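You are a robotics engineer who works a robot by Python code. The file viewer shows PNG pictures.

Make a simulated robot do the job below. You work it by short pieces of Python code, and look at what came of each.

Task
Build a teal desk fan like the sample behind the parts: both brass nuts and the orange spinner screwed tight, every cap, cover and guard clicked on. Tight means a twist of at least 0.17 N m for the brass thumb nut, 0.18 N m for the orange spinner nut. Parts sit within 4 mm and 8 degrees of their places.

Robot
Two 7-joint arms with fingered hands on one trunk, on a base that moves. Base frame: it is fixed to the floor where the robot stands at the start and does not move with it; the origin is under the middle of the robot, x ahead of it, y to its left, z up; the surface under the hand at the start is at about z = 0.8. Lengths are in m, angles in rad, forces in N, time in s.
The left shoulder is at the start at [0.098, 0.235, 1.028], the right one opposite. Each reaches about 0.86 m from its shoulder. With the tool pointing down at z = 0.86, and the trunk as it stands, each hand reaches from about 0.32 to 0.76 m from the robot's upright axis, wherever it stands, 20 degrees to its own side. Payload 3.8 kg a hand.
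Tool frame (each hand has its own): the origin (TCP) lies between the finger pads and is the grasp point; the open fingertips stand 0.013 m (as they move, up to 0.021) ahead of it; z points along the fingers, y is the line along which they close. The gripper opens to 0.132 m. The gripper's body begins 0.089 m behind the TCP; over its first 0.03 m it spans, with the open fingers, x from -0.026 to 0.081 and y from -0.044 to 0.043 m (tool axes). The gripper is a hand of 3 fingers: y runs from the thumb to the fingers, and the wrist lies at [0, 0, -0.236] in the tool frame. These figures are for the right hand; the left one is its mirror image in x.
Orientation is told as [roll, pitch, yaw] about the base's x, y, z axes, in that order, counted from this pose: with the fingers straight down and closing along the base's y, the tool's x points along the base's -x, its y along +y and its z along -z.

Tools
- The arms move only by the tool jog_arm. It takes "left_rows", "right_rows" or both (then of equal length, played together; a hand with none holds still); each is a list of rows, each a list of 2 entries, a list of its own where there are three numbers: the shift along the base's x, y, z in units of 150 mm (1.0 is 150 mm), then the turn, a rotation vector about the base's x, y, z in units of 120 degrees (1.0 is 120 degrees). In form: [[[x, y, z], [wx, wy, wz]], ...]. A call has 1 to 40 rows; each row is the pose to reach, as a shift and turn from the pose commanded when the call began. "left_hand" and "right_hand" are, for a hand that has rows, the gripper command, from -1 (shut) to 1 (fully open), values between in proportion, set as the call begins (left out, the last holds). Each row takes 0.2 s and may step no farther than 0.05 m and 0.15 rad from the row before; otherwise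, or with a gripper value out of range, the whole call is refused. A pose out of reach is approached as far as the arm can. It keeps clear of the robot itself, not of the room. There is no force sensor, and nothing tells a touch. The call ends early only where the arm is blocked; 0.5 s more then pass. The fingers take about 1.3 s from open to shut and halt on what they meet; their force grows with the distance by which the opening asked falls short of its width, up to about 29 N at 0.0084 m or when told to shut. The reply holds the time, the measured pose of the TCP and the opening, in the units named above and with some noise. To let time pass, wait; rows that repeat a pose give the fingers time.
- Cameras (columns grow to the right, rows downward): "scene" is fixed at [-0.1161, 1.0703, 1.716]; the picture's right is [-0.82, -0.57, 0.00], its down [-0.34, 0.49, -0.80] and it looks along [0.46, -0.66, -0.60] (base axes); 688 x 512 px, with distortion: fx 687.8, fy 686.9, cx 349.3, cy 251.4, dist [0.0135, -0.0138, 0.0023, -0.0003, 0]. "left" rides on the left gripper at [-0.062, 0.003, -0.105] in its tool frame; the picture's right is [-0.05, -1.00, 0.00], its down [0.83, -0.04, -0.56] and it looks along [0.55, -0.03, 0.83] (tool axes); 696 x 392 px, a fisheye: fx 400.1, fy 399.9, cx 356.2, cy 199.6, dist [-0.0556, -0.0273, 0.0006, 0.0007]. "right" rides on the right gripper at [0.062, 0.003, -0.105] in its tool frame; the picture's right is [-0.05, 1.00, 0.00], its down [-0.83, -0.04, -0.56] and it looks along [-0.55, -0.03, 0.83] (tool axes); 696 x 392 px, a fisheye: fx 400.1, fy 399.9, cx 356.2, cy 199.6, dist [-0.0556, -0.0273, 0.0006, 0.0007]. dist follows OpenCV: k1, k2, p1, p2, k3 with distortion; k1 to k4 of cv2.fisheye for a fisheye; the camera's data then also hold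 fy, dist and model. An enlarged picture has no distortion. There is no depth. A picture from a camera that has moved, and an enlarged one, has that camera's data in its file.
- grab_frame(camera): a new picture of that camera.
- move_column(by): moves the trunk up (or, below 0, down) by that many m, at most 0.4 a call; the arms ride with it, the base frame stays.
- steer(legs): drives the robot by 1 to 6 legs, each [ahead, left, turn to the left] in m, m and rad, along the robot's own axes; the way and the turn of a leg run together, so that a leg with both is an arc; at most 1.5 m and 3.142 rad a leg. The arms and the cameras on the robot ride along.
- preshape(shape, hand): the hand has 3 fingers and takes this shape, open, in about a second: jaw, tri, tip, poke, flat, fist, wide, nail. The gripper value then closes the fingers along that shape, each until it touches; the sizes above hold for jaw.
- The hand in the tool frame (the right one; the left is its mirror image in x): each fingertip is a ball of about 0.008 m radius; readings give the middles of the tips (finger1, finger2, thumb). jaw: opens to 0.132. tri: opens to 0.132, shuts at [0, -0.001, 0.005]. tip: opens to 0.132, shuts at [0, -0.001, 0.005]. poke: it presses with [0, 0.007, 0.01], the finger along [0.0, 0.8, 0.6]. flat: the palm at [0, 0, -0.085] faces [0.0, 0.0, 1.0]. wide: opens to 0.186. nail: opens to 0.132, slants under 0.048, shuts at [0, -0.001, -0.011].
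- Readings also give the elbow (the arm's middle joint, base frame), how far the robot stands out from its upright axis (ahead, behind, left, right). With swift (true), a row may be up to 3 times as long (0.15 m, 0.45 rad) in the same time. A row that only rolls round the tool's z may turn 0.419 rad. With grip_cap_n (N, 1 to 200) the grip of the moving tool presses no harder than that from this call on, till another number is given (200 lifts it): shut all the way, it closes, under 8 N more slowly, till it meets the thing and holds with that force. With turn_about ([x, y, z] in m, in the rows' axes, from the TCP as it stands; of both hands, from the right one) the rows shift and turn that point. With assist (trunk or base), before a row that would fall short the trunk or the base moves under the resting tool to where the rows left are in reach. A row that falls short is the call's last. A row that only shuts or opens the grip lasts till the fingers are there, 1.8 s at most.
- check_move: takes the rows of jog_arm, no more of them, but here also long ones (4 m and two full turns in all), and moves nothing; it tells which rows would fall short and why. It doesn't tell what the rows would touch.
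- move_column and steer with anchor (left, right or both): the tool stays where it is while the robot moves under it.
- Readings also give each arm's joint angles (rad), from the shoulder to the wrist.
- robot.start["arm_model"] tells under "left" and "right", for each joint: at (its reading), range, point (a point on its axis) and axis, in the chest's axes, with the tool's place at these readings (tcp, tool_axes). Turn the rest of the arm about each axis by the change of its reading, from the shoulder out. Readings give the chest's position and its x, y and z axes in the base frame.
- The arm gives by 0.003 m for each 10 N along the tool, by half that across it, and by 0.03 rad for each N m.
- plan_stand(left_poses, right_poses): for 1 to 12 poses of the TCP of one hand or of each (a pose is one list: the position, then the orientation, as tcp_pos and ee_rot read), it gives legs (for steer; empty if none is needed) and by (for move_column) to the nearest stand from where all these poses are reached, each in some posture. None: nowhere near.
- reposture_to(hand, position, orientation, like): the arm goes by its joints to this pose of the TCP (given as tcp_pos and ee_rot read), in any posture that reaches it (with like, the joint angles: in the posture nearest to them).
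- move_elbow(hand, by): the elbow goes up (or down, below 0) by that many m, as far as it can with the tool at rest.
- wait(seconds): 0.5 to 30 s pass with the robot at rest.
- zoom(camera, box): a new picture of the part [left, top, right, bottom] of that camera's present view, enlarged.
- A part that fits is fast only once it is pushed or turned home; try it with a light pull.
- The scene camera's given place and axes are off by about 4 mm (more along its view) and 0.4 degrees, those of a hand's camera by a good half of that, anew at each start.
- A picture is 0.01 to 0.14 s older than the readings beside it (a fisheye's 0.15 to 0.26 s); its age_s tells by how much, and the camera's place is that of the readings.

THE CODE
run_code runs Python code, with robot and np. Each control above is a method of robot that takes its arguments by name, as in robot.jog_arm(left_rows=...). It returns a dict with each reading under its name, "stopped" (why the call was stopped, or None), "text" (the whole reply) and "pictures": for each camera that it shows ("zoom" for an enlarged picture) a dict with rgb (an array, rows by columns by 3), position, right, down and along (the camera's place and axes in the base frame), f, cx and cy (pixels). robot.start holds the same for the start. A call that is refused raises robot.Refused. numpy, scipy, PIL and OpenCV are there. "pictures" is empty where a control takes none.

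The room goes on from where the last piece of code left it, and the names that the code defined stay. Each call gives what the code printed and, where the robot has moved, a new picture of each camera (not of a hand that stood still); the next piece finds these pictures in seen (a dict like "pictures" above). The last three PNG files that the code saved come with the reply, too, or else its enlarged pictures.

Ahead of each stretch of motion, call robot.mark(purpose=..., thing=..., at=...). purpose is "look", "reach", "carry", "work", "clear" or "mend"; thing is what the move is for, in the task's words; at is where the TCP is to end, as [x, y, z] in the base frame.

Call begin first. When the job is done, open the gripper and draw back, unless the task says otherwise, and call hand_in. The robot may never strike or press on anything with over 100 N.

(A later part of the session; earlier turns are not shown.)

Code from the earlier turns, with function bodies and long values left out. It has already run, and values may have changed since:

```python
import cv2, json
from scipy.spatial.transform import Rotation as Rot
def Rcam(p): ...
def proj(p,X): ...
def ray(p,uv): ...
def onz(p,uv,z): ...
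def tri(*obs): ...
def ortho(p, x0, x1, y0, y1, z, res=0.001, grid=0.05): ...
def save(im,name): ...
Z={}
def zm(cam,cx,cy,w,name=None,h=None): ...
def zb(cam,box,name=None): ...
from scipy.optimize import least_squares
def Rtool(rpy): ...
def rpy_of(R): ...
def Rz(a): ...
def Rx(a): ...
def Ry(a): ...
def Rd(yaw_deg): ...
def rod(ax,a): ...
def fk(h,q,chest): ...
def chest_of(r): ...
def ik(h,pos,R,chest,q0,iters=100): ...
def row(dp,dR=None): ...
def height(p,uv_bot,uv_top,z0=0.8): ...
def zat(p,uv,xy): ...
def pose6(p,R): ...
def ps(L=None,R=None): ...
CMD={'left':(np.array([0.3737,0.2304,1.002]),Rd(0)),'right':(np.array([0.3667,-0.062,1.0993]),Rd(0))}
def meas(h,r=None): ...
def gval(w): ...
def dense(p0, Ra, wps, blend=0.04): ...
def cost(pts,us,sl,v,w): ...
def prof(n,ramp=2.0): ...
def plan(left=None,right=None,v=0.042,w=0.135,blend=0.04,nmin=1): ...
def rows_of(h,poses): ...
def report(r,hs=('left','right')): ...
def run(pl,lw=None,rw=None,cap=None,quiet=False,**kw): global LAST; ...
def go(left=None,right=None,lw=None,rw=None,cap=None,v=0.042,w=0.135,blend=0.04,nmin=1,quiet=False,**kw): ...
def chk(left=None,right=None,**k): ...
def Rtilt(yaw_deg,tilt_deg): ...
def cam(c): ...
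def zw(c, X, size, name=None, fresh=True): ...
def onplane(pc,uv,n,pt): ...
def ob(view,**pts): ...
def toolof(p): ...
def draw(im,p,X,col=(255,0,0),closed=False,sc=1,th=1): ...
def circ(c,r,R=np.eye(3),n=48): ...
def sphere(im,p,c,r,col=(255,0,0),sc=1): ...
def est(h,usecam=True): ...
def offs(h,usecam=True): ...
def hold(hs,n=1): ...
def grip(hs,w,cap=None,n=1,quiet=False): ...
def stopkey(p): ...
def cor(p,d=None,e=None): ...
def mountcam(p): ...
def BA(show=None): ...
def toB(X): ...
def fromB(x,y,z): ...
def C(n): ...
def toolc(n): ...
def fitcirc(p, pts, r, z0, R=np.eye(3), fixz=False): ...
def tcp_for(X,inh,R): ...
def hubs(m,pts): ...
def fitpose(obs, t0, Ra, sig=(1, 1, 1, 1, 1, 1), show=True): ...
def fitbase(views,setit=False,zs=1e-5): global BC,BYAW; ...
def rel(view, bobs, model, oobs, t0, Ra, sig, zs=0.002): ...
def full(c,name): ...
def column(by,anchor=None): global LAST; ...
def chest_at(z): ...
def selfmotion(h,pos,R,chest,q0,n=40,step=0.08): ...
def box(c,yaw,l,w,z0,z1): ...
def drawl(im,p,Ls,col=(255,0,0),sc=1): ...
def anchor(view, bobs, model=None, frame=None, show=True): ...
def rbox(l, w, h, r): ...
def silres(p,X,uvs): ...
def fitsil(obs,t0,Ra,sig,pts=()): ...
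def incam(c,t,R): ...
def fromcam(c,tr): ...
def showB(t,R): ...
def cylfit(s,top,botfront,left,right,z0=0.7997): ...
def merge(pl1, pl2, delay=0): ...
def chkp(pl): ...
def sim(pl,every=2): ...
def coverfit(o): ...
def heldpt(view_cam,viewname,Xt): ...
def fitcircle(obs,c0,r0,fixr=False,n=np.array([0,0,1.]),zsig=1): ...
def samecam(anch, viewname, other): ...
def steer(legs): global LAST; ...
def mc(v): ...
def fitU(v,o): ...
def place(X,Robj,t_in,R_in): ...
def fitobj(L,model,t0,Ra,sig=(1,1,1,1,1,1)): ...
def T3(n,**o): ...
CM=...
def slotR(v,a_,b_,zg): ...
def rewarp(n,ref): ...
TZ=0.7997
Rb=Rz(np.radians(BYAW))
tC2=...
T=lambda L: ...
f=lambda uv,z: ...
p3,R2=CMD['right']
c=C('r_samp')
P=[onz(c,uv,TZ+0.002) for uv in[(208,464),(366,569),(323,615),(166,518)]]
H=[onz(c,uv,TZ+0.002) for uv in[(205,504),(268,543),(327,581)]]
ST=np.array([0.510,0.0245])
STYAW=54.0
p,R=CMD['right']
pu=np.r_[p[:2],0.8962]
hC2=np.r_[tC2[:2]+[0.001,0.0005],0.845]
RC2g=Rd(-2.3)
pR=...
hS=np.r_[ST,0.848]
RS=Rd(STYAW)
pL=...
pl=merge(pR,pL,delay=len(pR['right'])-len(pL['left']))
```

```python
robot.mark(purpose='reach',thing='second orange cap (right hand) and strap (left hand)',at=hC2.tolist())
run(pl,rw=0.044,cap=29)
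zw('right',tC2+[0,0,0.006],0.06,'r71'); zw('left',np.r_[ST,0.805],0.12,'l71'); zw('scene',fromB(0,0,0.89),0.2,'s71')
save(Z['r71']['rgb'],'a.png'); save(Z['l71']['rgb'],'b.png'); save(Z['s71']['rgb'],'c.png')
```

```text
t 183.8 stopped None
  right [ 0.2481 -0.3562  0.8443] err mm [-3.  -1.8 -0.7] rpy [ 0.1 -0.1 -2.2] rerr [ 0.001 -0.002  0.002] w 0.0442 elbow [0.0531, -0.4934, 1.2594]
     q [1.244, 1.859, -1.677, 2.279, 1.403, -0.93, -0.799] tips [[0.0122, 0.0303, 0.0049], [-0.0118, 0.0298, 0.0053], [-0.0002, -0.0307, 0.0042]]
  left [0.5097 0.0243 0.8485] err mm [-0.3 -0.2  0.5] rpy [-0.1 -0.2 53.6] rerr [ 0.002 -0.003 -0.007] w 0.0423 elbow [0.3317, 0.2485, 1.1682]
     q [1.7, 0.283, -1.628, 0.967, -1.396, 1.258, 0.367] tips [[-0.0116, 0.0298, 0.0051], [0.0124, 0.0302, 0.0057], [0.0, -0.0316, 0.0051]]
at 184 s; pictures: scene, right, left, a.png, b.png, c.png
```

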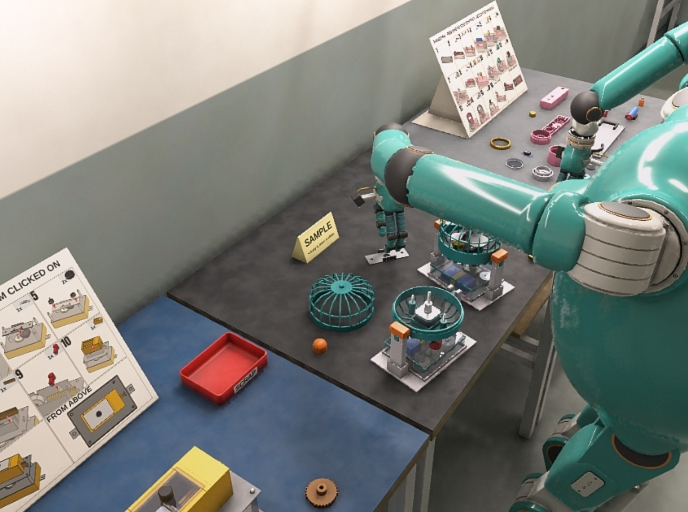

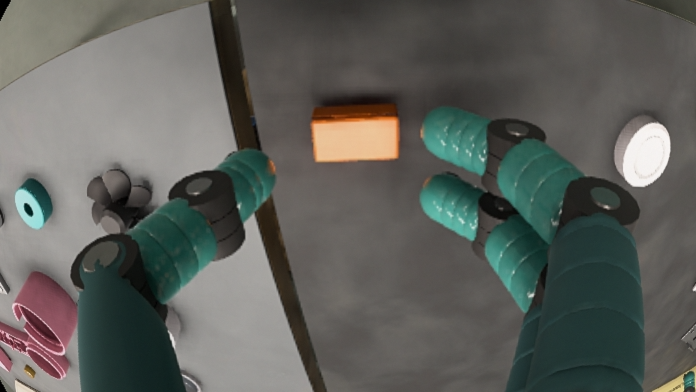

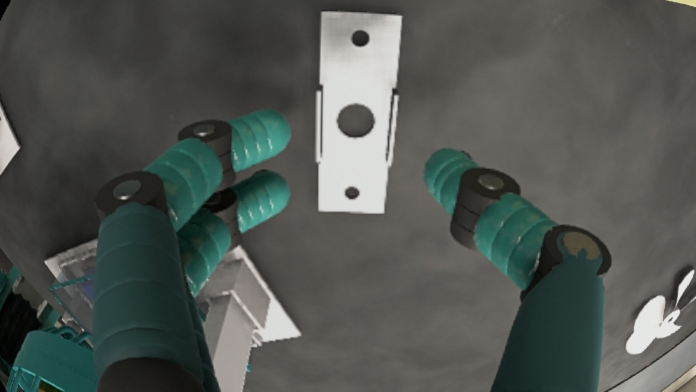

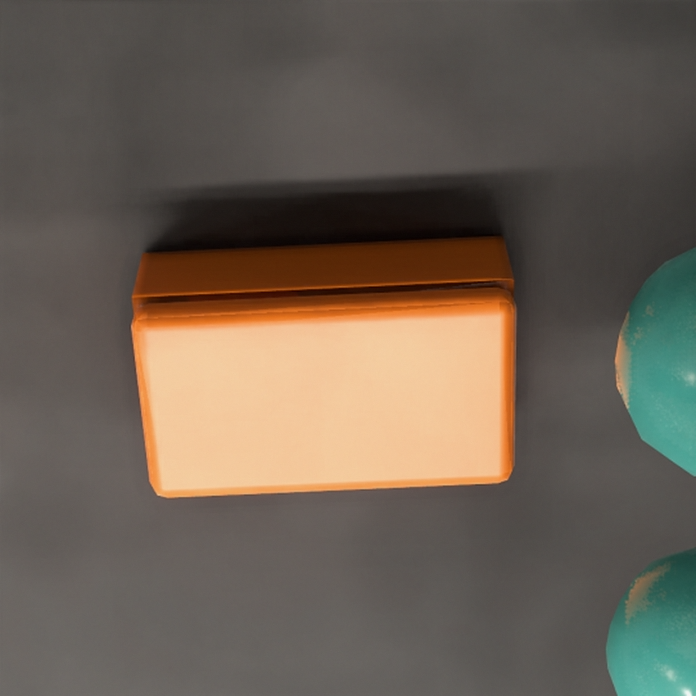

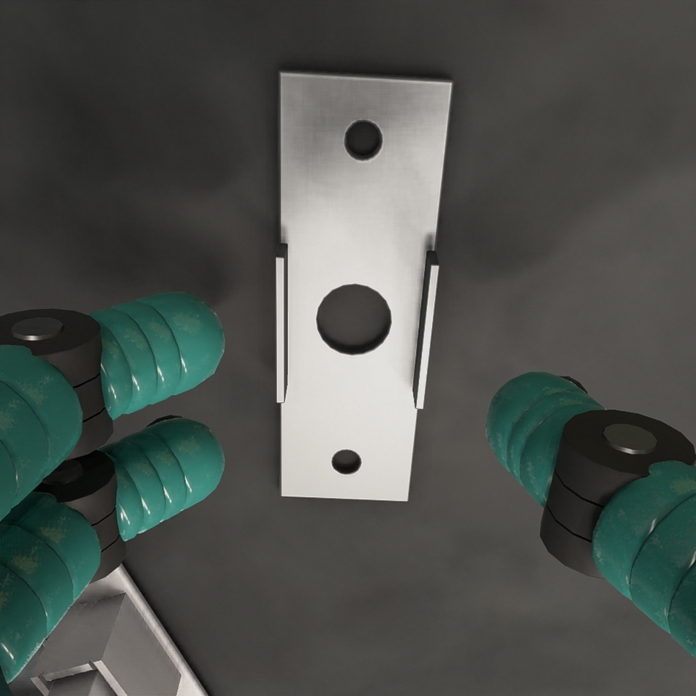

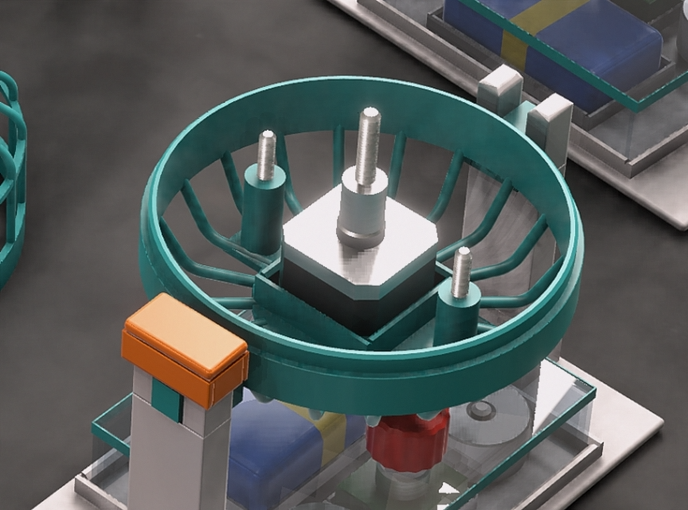

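```python
Rc0R=np.array([[0,1,0],[1,0,0],[0,0,-1.]])
eR=est('right'); eL=est('left'); print(eR[0],eL[0])
o=dict(f1=(143,254),f2=(505,236),k1=(131,298),k2=(514,279),t1=(143,329),t2=(506,310),t3=(500,474),t4=(163,489))
t,R=fitpose([(mc('r71'),CM[k],uv) for k,uv in o.items()],np.array([0,0,eR[0][2]-TZ]),Rc0R,(0.005,0.005,0.0003,0.005,0.005,0.2))
print(np.round(Rot.from_matrix(R@Rc0R.T).as_rotvec(degrees=True),1)); dC=eR[1]@t; print('cap offset world',dC, eR[0]+dC)
SM=dict(c1=(0.047,0.015,0.002),c2=(0.047,-0.015,0.002),c3=(-0.047,0.015,0.002),c4=(-0.047,-0.015,0.002),hp=(0.036,0,0.002),h0=(0,0,0.002),hm=(-0.036,0,0.002))
Rs0=np.diag([-1.,1,-1])
o=dict(c1=(280,72),c2=(452,83),c3=(281,496),c4=(408,500),hp=(363,139),h0=(354,319),hm=(346,461))
ts,Rs=fitpose([(mc('l71'),SM[k],uv) for k,uv in o.items()],np.array([0,0,eL[0][2]-TZ]),Rs0,(0.005,0.005,0.0005,0.01,0.01,0.2))
print(np.round(Rot.from_matrix(Rs@Rs0.T).as_rotvec(degrees=True),1)); dS=eL[1]@ts; print('strap offset world',dS, eL[0]+dS)
m=mc('l71')
def instrap(m,uv,ts,Rs,z=None,y=None):
    o_=Rs.T@(m['position']-ts); d=Rs.T@ray(m,uv)
    k=(z-o_[2])/d[2] if z is not None else (y-o_[1])/d[1]
    return np.round((o_+k*d)*1000,1)
print([instrap(m,uv,ts,Rs,z=0.002) for uv in list(o.values())+[(316,319),(391,319),(344,139),(382,139),(281,243),(436,251)]])
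for z in(0.010,0.012,0.014): print(z,[instrap(m,uv,ts,Rs,z=z) for uv in[(275,258),(277,402),(439,265),(422,408)]])
```

```text
[ 0.2474 -0.3563  0.8444] [0.5095 0.024  0.8486]
 fit [-0.0019  0.0021  0.045 ] rpy [-179.1    0.    90. ] res [-1, 0, -1, 1, 0, 5, 1, 6, 0, -8, -2, -6, 3, 1, 0, 1]
[-0.   0.9 -0. ]
cap offset world [ 0.0021  0.0021 -0.045 ] [ 0.2495 -0.3543  0.7994]
 fit [0.0008 0.0003 0.0486] rpy [-180.     0.7  179.6] res [3, -1, -2, -3, 3, 0, -3, 0, 0, 2, 0, 2, 0, 0]
[-0.  -0.7 -0.4]
strap offset world [-0.0007 -0.0005 -0.0486] [0.5088 0.0235 0.8   ]
[array([46.8, 15.5,  2. ]), array([ 46.6, -15.5,   2. ]), array([-47.1,  15.7,   2. ]), array([-46.8, -15.8,   2. ]), array([36.4,  0. ,  2. ]), array([ 0.4, -0.1,  2. ]), array([-36. ,   0.1,   2. ]), array([-0.,  8.,  2.]), array([ 0.8, -7.9,  2. ]), array([36.2,  3.6,  2. ]), array([36.5, -3.5,  2. ]), array([16. , 15.4,  2. ]), array([ 15.9, -15.9,   2. ])]
0.01 [array([15.6, 16. , 10. ]), array([-16.2,  15.8,  10. ]), array([ 15.8, -15.9,  10. ]), array([-16.1, -15.7,  10. ])]
0.012 [array([16.3, 15.8, 12. ]), array([-15.1,  15.6,  12. ]), array([ 16.4, -15.6,  12. ]), array([-15. , -15.4,  12. ])]
0.014 [array([17. , 15.6, 14. ]), array([-13.9,  15.5,  14. ]), array([ 17.1, -15.3,  14. ]), array([-13.9, -15.2,  14. ])]
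at 184 s; pictures: none, as the robot has not moved
```

```python
SM.update(c1=(0.047,0.0157,0.002),c2=(0.047,-0.0157,0.002),c3=(-0.047,0.0157,0.002),c4=(-0.047,-0.0157,0.002),hp=(0.0362,0,0.002),hm=(-0.0362,0,0.002),
          g1=(0.016,0.0158,0.0105),g2=(0.016,-0.0158,0.0105),g3=(-0.016,0.0158,0.0105),g4=(-0.016,-0.0158,0.0105))
gC=np.r_[CMD['right'][0][:2]+dC[:2],0.8142]; gS=np.r_[CMD['left'][0][:2]+dS[:2],0.8130]
robot.mark(purpose='reach',thing='second orange cap (right hand) and strap (left hand)',at=gC.tolist())
go(right=[(gC,RC2g)],left=[(gS,Rd(54.4))],nmin=3)
zw('right',tC2+[0,0,0.006],0.06,'r72'); zw('left',np.r_[ST,0.805],0.12,'l72')
save(Z['r72']['rgb'],'a.png'); save(Z['l72']['rgb'],'b.png'); print(est('right')[0],est('left')[0])
```

```text
t 184.7 stopped None
  left [0.5085 0.0255 0.8155] err mm [-0.8  1.5  2.5] rpy [ 0.  -0.1 54.2] rerr [ 0.001 -0.001 -0.003] w 0.0423 elbow [0.3276, 0.2413, 1.1504]
     q [1.646, 0.237, -1.649, 0.906, -1.419, 1.218, 0.354] tips [[-0.0116, 0.0298, 0.0051], [0.0124, 0.0302, 0.0057], [0.0, -0.0316, 0.0051]]
  right [ 0.2515 -0.3541  0.8137] err mm [-1.6 -1.7 -0.5] rpy [ 0.1 -0.3 -2.3] rerr [ 0.002 -0.005 -0.001] w 0.0442 elbow [0.071, -0.4927, 1.2461]
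     q [1.19, 1.784, -1.698, 2.231, 1.328, -0.874, -0.747] tips [[0.0121, 0.0287, 0.0047], [-0.0118, 0.0298, 0.0053], [-0.0002, -0.0307, 0.0042]]
[ 0.2512 -0.3547  0.8143] [0.5082 0.0243 0.8151]
at 185 s; pictures: scene, right, left, a.png, b.png
```

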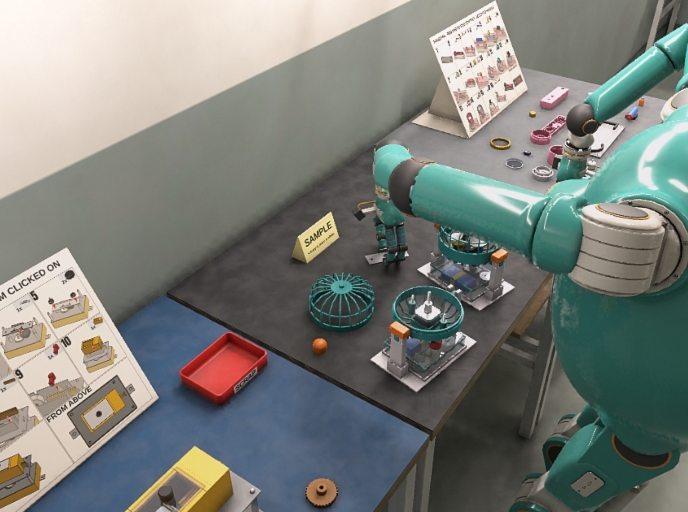

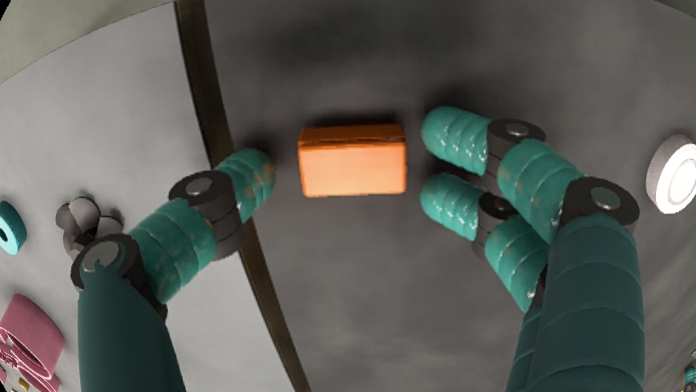

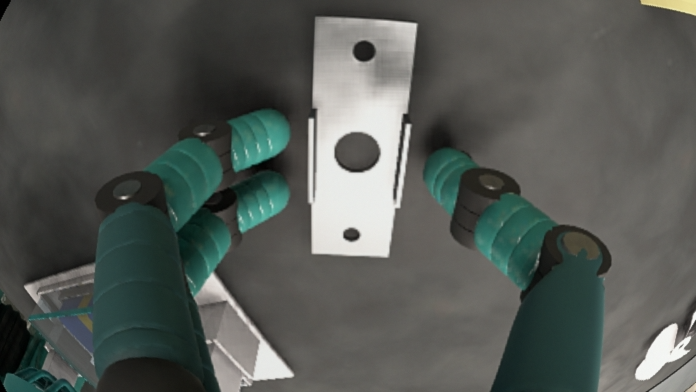

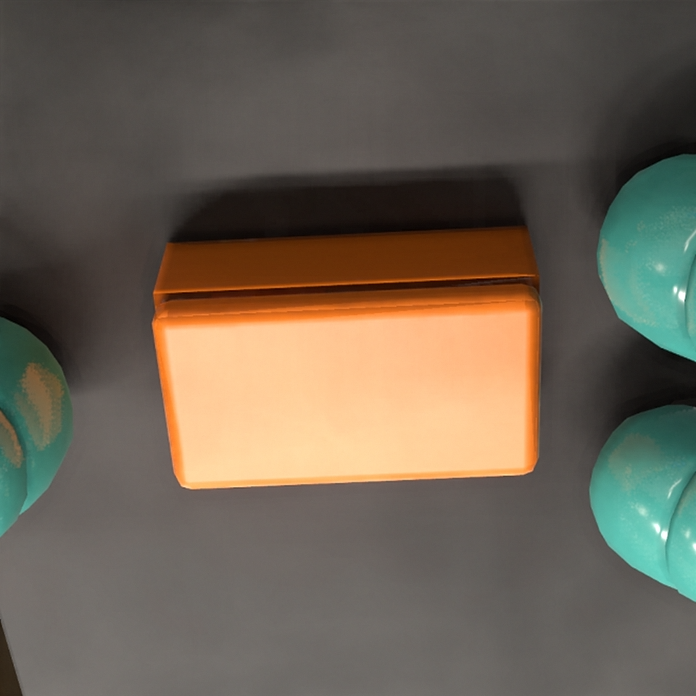

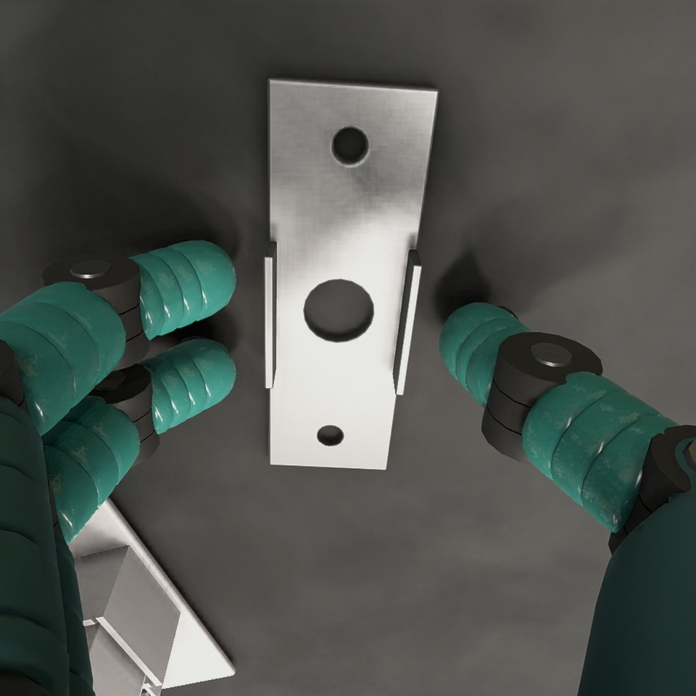

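```python
o=dict(f1=(166,243),f2=(526,226),k1=(152,292),k2=(539,275),t1=(165,326),t2=(530,310),t3=(522,466),t4=(188,480))
t,R=fitpose([(mc('r72'),CM[k],uv) for k,uv in o.items()],np.array([0,0,0.8143-TZ]),Rc0R,(0.005,0.005,0.0004,0.005,0.005,0.2))
o=dict(c1=(269,80),c2=(438,91),c3=(271,464),c4=(386,469),hp=(350,146),h0=(339,311),hm=(330,435),g1=(264,257),g2=(422,266),g3=(265,387),g4=(402,394))
ts,Rs=fitpose([(mc('l72'),SM[k],uv) for k,uv in o.items()],np.array([0,0,0.8151-TZ]),Rs0,(0.005,0.005,0.005,0.01,0.01,0.2))
```

```text
fit [0.0019 0.0014 0.0159] rpy [-179.1   -0.2   90.3] res [0, 1, 1, 2, 0, 7, 1, 7, -2, -8, -1, -8, 3, 0, -2, 0]
 fit [-0.0008 -0.0001  0.0159] rpy [ 179.8    0.4 -179.8] res [0, 0, 0, 0, -1, 0, 0, 0, 0, 0, 0, 1, 0, 0, 1, -1, -1, -1, 1, 0, 0, 0]
at 185 s; pictures: none, as the robot has not moved
```

```python
robot.mark(purpose='reach',thing='grip the second orange cap and the strap',at=gC.tolist())
gC2=gC+[-0.0022,0.0008,-0.0004]; gS2=gS+[0.0003,0.0003,-0.0024]
run({'right':[(gC2,RC2g)]*4,'left':[(gS2,Rd(54.4))]*4},lw=0,rw=0,cap=10)
zw('right',tC2+[0,0,0.006],0.06,'r73'); zw('left',np.r_[ST,0.805],0.12,'l73')
save(Z['r73']['rgb'],'a.png'); save(Z['l73']['rgb'],'b.png'); print(est('right')[0],est('left')[0])
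```

```text
t 185.9 stopped None
  right [ 0.2498 -0.3519  0.8162] err mm [-1.1 -0.3  2.4] rpy [ 0.3 -0.2 -2.2] rerr [ 0.006 -0.003  0.002] w 0.0285 elbow [0.0711, -0.4935, 1.2469]
     q [1.189, 1.787, -1.696, 2.239, 1.328, -0.869, -0.745] tips [[0.012, 0.0249, 0.0046], [-0.0122, 0.0252, 0.0053], [0.0002, -0.023, 0.0045]]
  left [0.5097 0.0254 0.8146] err mm [0.1 1.1 4. ] rpy [ 0.  -0.1 54.2] rerr [ 0.001 -0.001 -0.003] w 0.0292 elbow [0.3298, 0.2405, 1.1476]
     q [1.646, 0.236, -1.648, 0.899, -1.417, 1.218, 0.351] tips [[-0.0125, 0.0236, 0.0055], [0.0122, 0.0236, 0.0048], [0.0, -0.0223, 0.0037]]
[ 0.2499 -0.3523  0.8155] [0.5092 0.0243 0.8144]
at 186 s; pictures: scene, right, left, a.png, b.png
```

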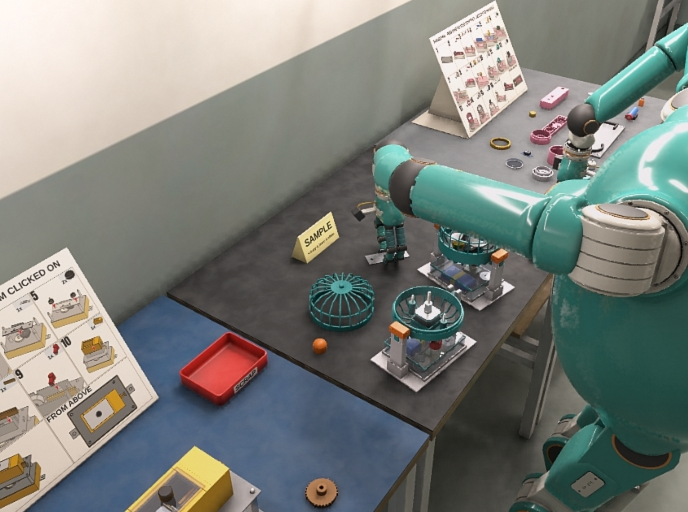

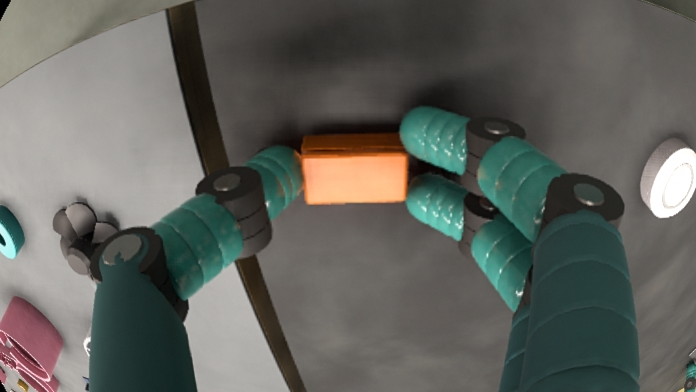

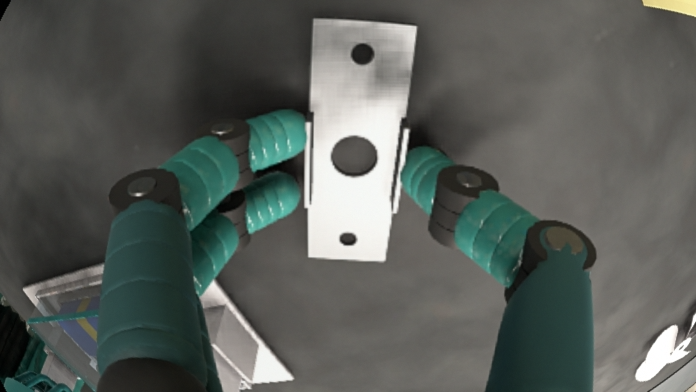

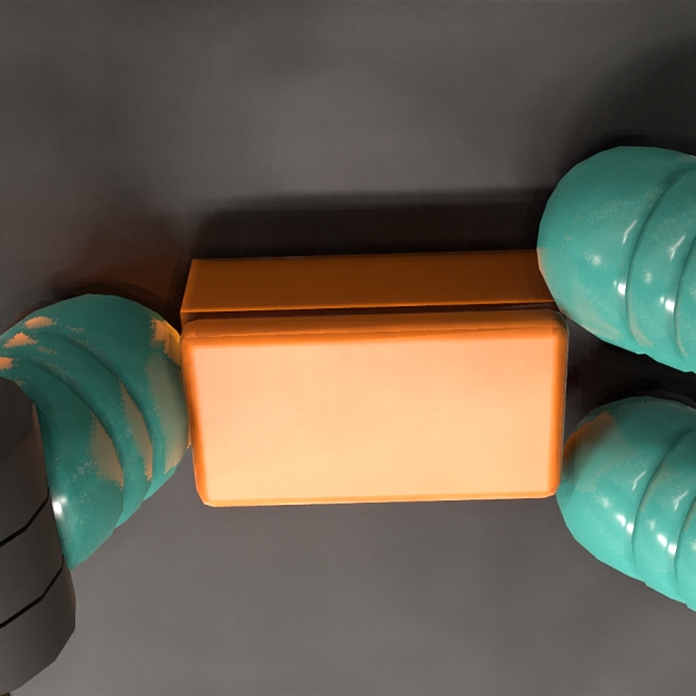

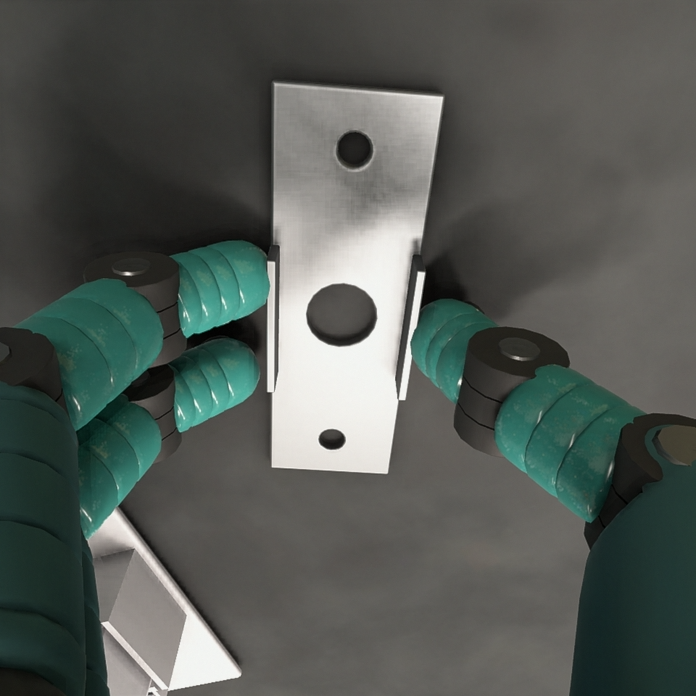

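```python
zw('right',tC2+[0,0,0.006],0.06,'r74'); zw('left',np.r_[ST,0.805],0.07,'l74')
save(Z['r74']['rgb'],'a.png'); save(Z['l74']['rgb'],'b.png'); print(Z['l74'].get('age_s'))
```

```text
0.219
at 186 s; pictures: a.png, b.png
```

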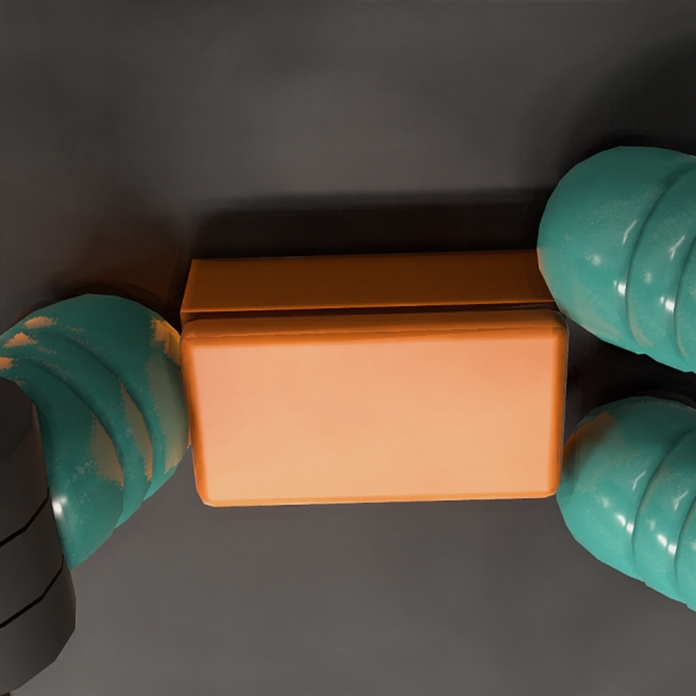

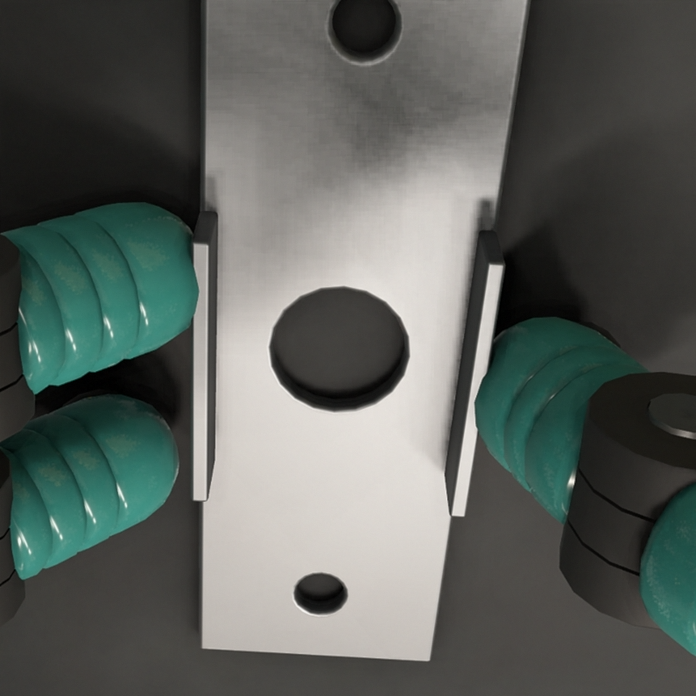

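```python
robot.mark(purpose='carry',thing='strap to the motor (left hand); second orange cap lifted (right hand)',at=(gS2+[0,0,0.045]).tolist())
zs=(0.003,0.007,0.015,0.03,0.048,0.06)
run({'right':[(gC2+[0,0,z],RC2g) for z in zs],'left':[(gS2+[0,0,z],Rd(54.4)) for z in zs]},cap=10)
zw('right',CMD['right'][0]-[0,0,0.008],0.06,'r75'); zw('left',CMD['left'][0]-[0,0,0.01],0.12,'l75')
save(Z['r75']['rgb'],'a.png'); save(Z['l75']['rgb'],'b.png')
```

```text
t 187.6 stopped None
  right [ 0.2494 -0.3524  0.8734] err mm [-1.5 -0.8 -0.4] rpy [ 0.1 -0.1 -2.3] rerr [ 0.001 -0.001 -0.001] w 0.0228 elbow [0.039, -0.4882, 1.2724]
     q [1.269, 1.911, -1.609, 2.318, 1.475, -0.998, -0.827] tips [[0.0124, 0.0144, 0.0039], [-0.0121, 0.0237, 0.006], [0.0002, -0.0176, 0.0036]]
  left [0.5094 0.0239 0.8724] err mm [-0.2 -0.4  1.8] rpy [-0.1 -0.1 54.2] rerr [-0.    -0.002 -0.003] w 0.0283 elbow [0.3345, 0.2548, 1.1848]
     q [1.735, 0.305, -1.611, 1.004, -1.384, 1.288, 0.394] tips [[-0.0125, 0.0236, 0.0055], [0.0122, 0.0236, 0.0048], [0.0, -0.0206, 0.0041]]
at 188 s; pictures: scene, right, left, a.png, b.png
```

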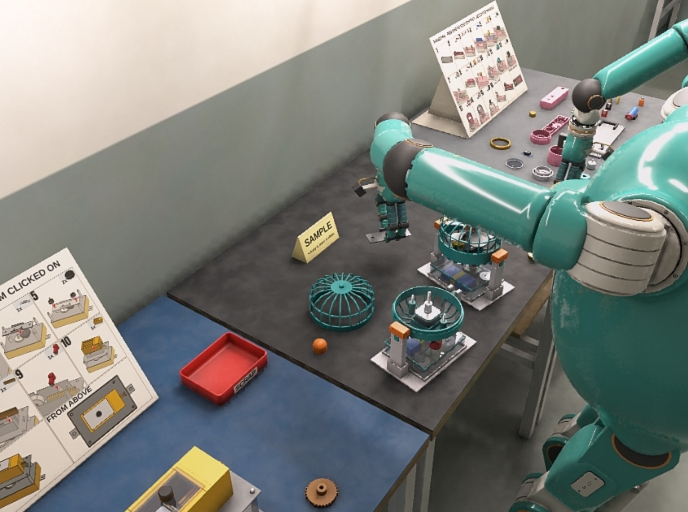

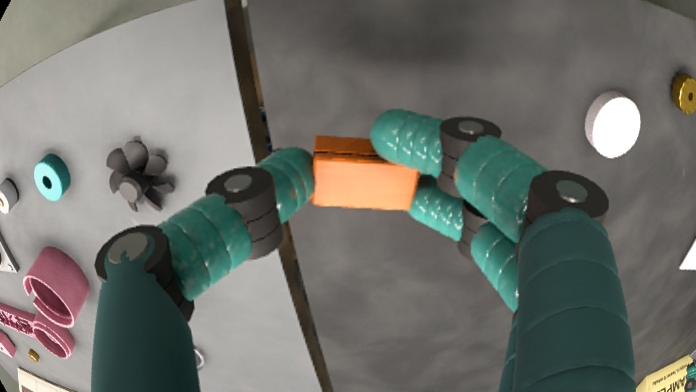

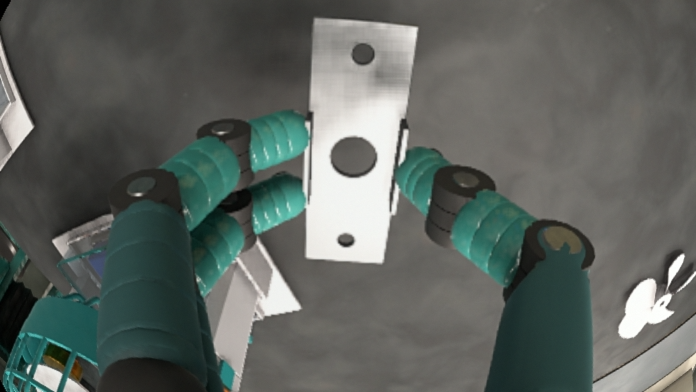

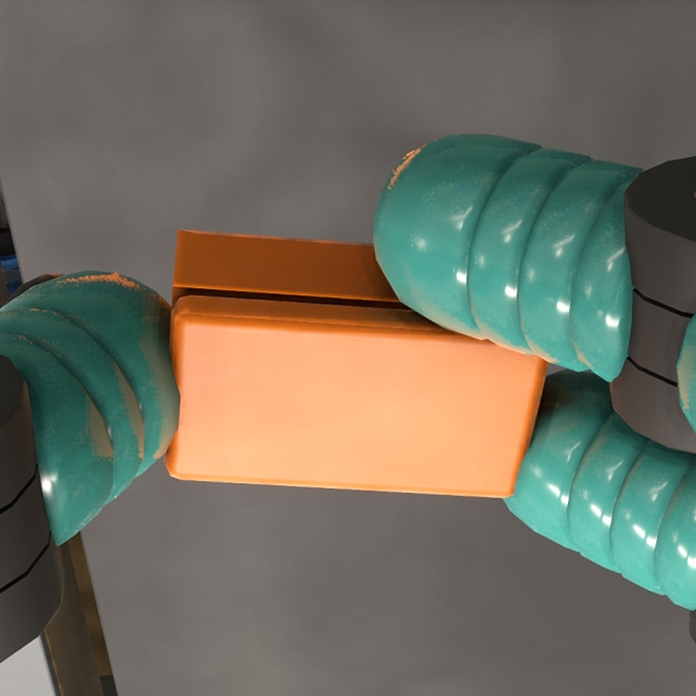

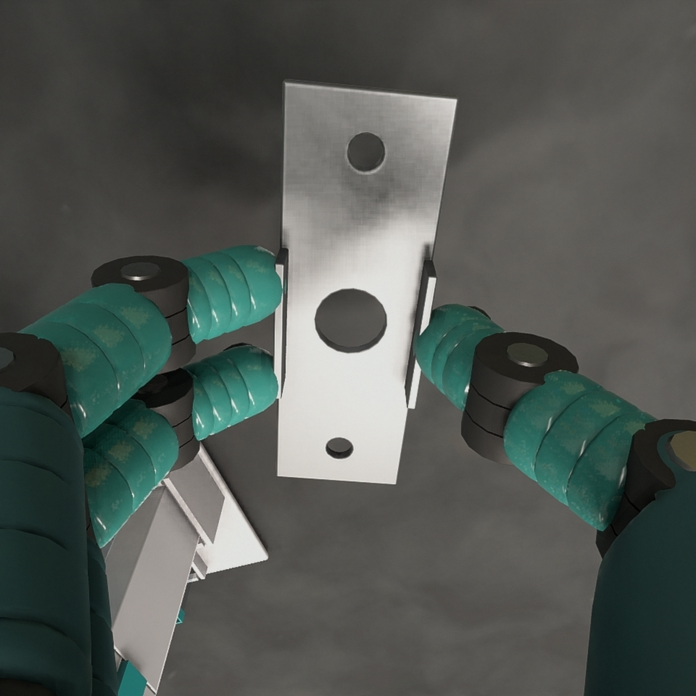

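```python
def fitlines(m,model,pts,lines,t0,Ra,sig):
    # pts {name:uv}; lines [(nameA,nameB,uv)]: uv lies on the edge A-B
    sig=np.array(sig,float)
    L=m if isinstance(m,list) else [(m,pts,lines)]
    def f(x):
        R=Rot.from_rotvec(x[3:]).as_matrix()@Ra; t=t0+x[:3]; out=[]
        for m_,pts_,lines_ in L:
            P=lambda k:proj(m_,t+R@np.array(model[k]))[0]
            for k,uv in pts_.items(): out+=list(P(k)-uv)
            for a,b,uv in lines_:
                A,B=P(a),P(b); d=(B-A)/np.linalg.norm(B-A); v=np.array(uv)-A; out.append(d[0]*v[1]-d[1]*v[0])
        return np.r_[out,x/sig]
    s=least_squares(f,np.zeros(6),x_scale=0.001); x=s.x
    print(' fit',np.round(t0+x[:3],4),'rot',np.round(np.degrees(x[3:]),1),'res',np.round(s.fun[:-6]).astype(int).tolist())
    return t0+x[:3],Rot.from_rotvec(x[3:]).as_matrix()@Ra
# refine the cap model from level views
for n,o,tt in(('r72',dict(f1=(166,243),f2=(526,226),k1=(152,292),k2=(539,275),t1=(165,326),t2=(530,310),t3=(522,466),t4=(188,480)),np.array([0.0015,0.0014,0.0152])),):
    m=mc(n)
    for k,uv in o.items():
        print(k,instrap(m,uv,tt,Rc0R,z=CM[k][2]) if k[0]=='t' else instrap(m,uv,tt,Rc0R,y=0.0085))
```

```text
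f1 [-15.9   8.5  -1.8]
f2 [15.8  8.5 -1.8]
k1 [-15.9   8.5   8.1]
k2 [15.9  8.5  8.3]
t1 [-14.4   7.7  12.8]
t2 [14.7  7.6 12.8]
t3 [14.3 -7.  12.8]
t4 [-14.3  -7.   12.8]
at 188 s; pictures: none, as the robot has not moved
```

```python
CM=dict(t1=(-0.0144,0.0073,0.015),t2=(0.0144,0.0073,0.015),t3=(0.0144,-0.0073,0.015),t4=(-0.0144,-0.0073,0.015),f1=(-0.0158,0.0085,0),f2=(0.0158,0.0085,0),f3=(0.0158,-0.0085,0),f4=(-0.0158,-0.0085,0),k1=(-0.0158,0.0085,0.01),k2=(0.0158,0.0085,0.01),k3=(0.0158,-0.0085,0.01),k4=(-0.0158,-0.0085,0.01))
fitlines(mc('r72'),CM,dict(f1=(166,243),f2=(526,226),k1=(152,292),k2=(539,275),t1=(165,326),t2=(530,310),t3=(522,466),t4=(188,480)),[],np.array([0,0,0.015]),Rc0R,(1,1,1,1,1,1))
tc2,Rc2=fitlines(mc('r75'),CM,dict(f1=(178,231),k1=(172,286),t1=(187,324),t4=(181,471),t3=(503,487)),[('f1','f2',(372,244)),('k1','k2',(400,301)),('t1','t2',(480,343)),('t2','t3',(530,400))],np.array([0,0.003,0.016]),Rc0R,(1,1,0.002,0.1,0.1,1))
im=Z['r75']['rgb'].copy(); drawl(im,mc('r75'),[[tc2+Rc2@np.array(v) for v in L] for L in box(np.zeros(3),0,0.0316,0.017,0,0.01)+box(np.zeros(3),0,0.0288,0.0146,0.015,0.015)]); save(im,'a.png')
o=dict(c1=(284,81),c2=(457,99),c3=(277,475),c4=(396,483),hp=(366,152),h0=(351,320),hm=(339,447),g2=(437,278),g4=(414,408))
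ts,Rs=fitlines(mc('l75'),SM,o,[],np.array([0,0,0.015]),Rs0,(1,1,1,1,0.1,1))
```

```text
fit [0.0014 0.0013 0.0173] rot [ 0.8 -1.2  0.5] res [1, -1, -1, 0, 2, -3, -1, -3, 2, 2, -2, 2, 2, 2, -2, 3]
 fit [-0.0032  0.0041  0.0175] rot [2.8 1.1 8.4] res [0, 0, 2, -3, 1, 2, 0, 2, 3, 2, 0, 3, -1, -5]
 fit [-0.0004  0.0011  0.013 ] rot [ 0.8 -0.2  1.6] res [0, 1, 1, -1, 0, -1, -1, 0, 0, 0, 0, 2, 0, 0, -1, -1, 0, 0]
at 188 s; pictures: a.png
```

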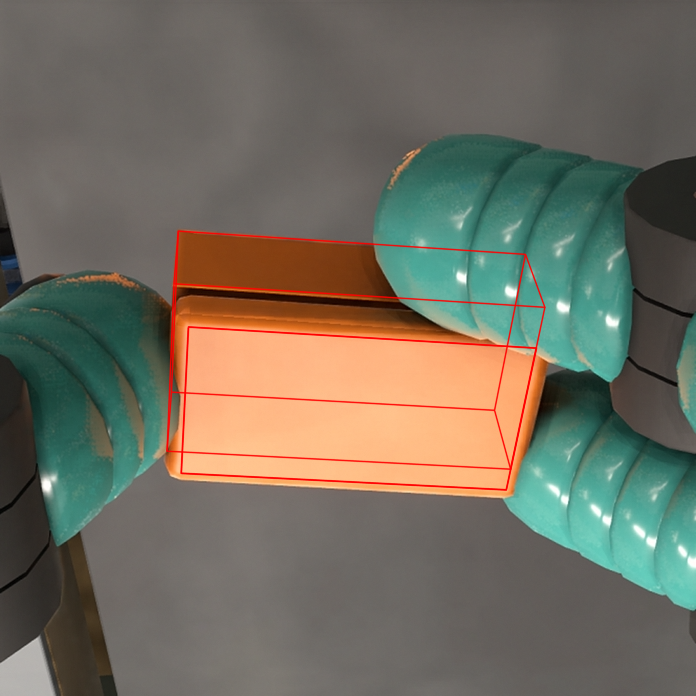

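```python
aS=anchor('s71',dict(cv1=(92,424),rim1=(74,477),cv4=(596,386),pl4=(666,422),rim4=(603,446)))
for nm,uv,z in(('tip',(370,111),0.9447),('collar',(365,180),0.9197),('studB',(267,134),0.9135),('studA',(464,251),0.9135),('bossB',(265,176),0.8985),('bossA',(460,293),0.8985)):
    print(nm,np.round(toB(onz(aS,uv,z))*1000,1))
print('right prongs',[np.round(toB(onz(aS,uv,0.9085))*1000,1) for uv in[(500,74),(549,103)]])
HC=fromB(-0.001,-0.0005,0)
hovS=place(HC+[0,0,0.9245],Rb,ts,Rs); print(hovS[0],np.degrees(rpy_of(hovS[1])))
hovS=place(HC+[0,0,0.9245],Rb,ts,Rz(np.radians(1.6))@Rs0); print(hovS[0],np.degrees(rpy_of(hovS[1])))
p,R=CMD['left']
pL=plan(left=[(np.array([0.49,0.07,0.96]),Rd(42)),(np.array([0.37,0.20,1.005]),Rd(0)),(hovS[0]+[0,0,0.06],hovS[1]),hovS],blend=0.03,v=0.038)
WAITR=(np.array([0.29,-0.20,1.02]),Rd(30))
pR=plan(right=[(np.array([0.265,-0.30,0.97]),Rd(12)),WAITR],v=0.03)
pl=merge(pL,pR,2); sim(pl,2); chkp(pl)
```

```text
s71 anchor [ 2.1 -1.1 -1.1  0.3 -0.4  3.2] res [0, -1, 2, 0, 1, 3, -5, 1, 1, -3]
tip [  1.4  -1.4 944.7]
collar [  0.8  -1.  919.7]
studB [ 38.4  -2.5 913.5]
studA [-34.2  -3.  913.5]
bossB [ 37.5  -1.7 898.5]
bossA [-34.8  -2.2 898.5]
right prongs [array([ 11.1, -77.1, 908.5]), array([ -7.6, -76.6, 908.5])]
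[0.2936 0.2343 0.9375] [ 0.8102  0.1735 -8.5018]
[0.2936 0.2345 0.9375] [ 0.      0.     -8.5033]
0  l [0.508 0.028 0.879] el [0.33 0.26 1.19] e0 r [ 0.251 -0.352  0.874] el [ 0.04 -0.49  1.27] e0 gap 0.46
2  l [0.495 0.058 0.936] el [0.33 0.3  1.23] e0 r [ 0.252 -0.348  0.88 ] el [ 0.04 -0.49  1.27] e0 gap 0.47
4  l [0.464 0.099 0.97 ] el [0.32 0.36 1.26] e0 r [ 0.258 -0.326  0.922] el [ 0.04 -0.49  1.28] e0 gap 0.47
6  l [0.42  0.146 0.986] el [0.3  0.42 1.27] e0 r [ 0.266 -0.294  0.967] el [ 0.05 -0.49  1.28] e0 gap 0.47
8  l [0.378 0.19  1.001] el [0.27 0.47 1.28] e0 r [ 0.278 -0.248  0.996] el [ 0.09 -0.48  1.28] e0 gap 0.45
10  l [0.316 0.224 1.   ] el [0.24 0.51 1.29] e0 r [ 0.288 -0.206  1.017] el [ 0.14 -0.46  1.28] e0 gap 0.43
12  l [0.294 0.235 0.947] el [0.24 0.52 1.26] e0 r [ 0.29 -0.2   1.02] el [ 0.14 -0.46  1.28] e0 gap 0.43
13  l [0.293 0.235 0.938] el [0.24 0.52 1.26] e0 r [ 0.29 -0.2   1.02] el [ 0.14 -0.46  1.28] e0 gap 0.43
{'left': [1.7, 1.23, -1.56, 2.37, -1.55, 1.28, -0.24], 'right': [1.66, 1.58, -1.3, 2.38, 1.84, -1.46, -0.94]}
14 rows: every row is in reach
left fingertips at the last pose, as now bent (base frame): [[0.308, 0.255, 0.933], [0.285, 0.26, 0.933], [0.29, 0.213, 0.934]]
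right fingertips at the last pose, as now bent (base frame): [[0.271, -0.195, 1.016], [0.287, -0.174, 1.014], [0.297, -0.216, 1.016]]
at 188 s; pictures: scene
```

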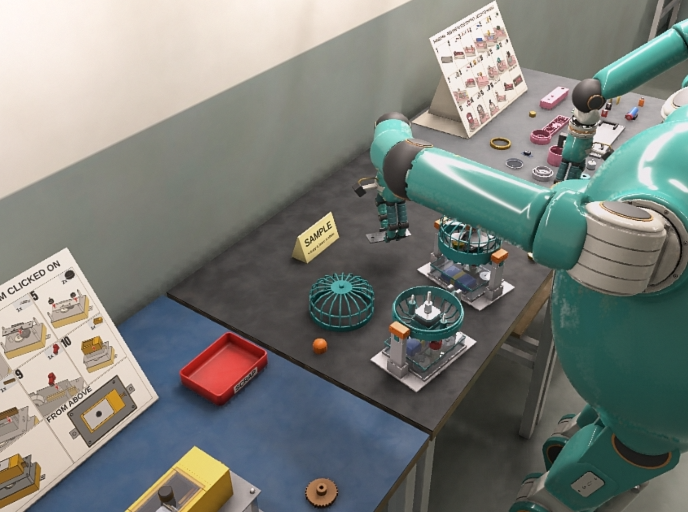

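```python
HC=fromB(0.0,-0.0012,0)
hovS=place(HC+[0,0,0.9245],Rb,ts,Rz(np.radians(1.6))@Rs0)
pL=plan(left=[(np.array([0.49,0.07,0.96]),Rd(42)),(np.array([0.37,0.20,1.0]),Rd(0)),(hovS[0]+[0.008,-0.003,0.052],hovS[1]),(hovS[0]+[0,0,0.036],hovS[1])],blend=0.03,v=0.038)
pL['left']+=[(hovS[0]+[0,0,z],hovS[1]) for z in(0.026,0.014,0.005,0)]
pl=merge(pL,pR,2)
robot.mark(purpose='carry',thing='strap over the motor shaft',at=hovS[0].tolist())
run(pl,cap=10)
zw('left',fromB(0,0,0.915),0.12,'l76'); zw('scene',fromB(0,0,0.91),0.16,'s76'); zw('right',CMD['right'][0]-[0,0,0.008],0.06,'r76')
save(Z['l76']['rgb'],'a.png'); save(Z['s76']['rgb'],'b.png'); save(Z['r76']['rgb'],'c.png')
```

```text
t 191.5 stopped None
  left [0.2929 0.2336 0.9401] err mm [-1.5 -0.1  2.6] rpy [-0.2 -0.1 -8.7] rerr [-0.003 -0.001 -0.003] w 0.0283 elbow [0.2412, 0.517, 1.2617]
     q [1.721, 1.234, -1.564, 2.377, -1.543, 1.278, -0.232] tips [[-0.0114, 0.0218, 0.0047], [0.0124, 0.0223, 0.004], [0.0, -0.0219, 0.0039]]
  right [ 0.2891 -0.2     1.018 ] err mm [-0.9  0.  -2. ] rpy [-0.1 -0.2 29.6] rerr [ 0.001 -0.004 -0.008] w 0.0229 elbow [0.1398, -0.458, 1.2935]
     q [1.794, 1.599, -1.447, 2.391, 1.843, -1.415, -0.939] tips [[0.0121, 0.0144, 0.0028], [-0.0122, 0.0254, 0.0059], [0.0002, -0.0169, 0.003]]
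at 191 s; pictures: scene, right, left, a.png, b.png, c.png
```

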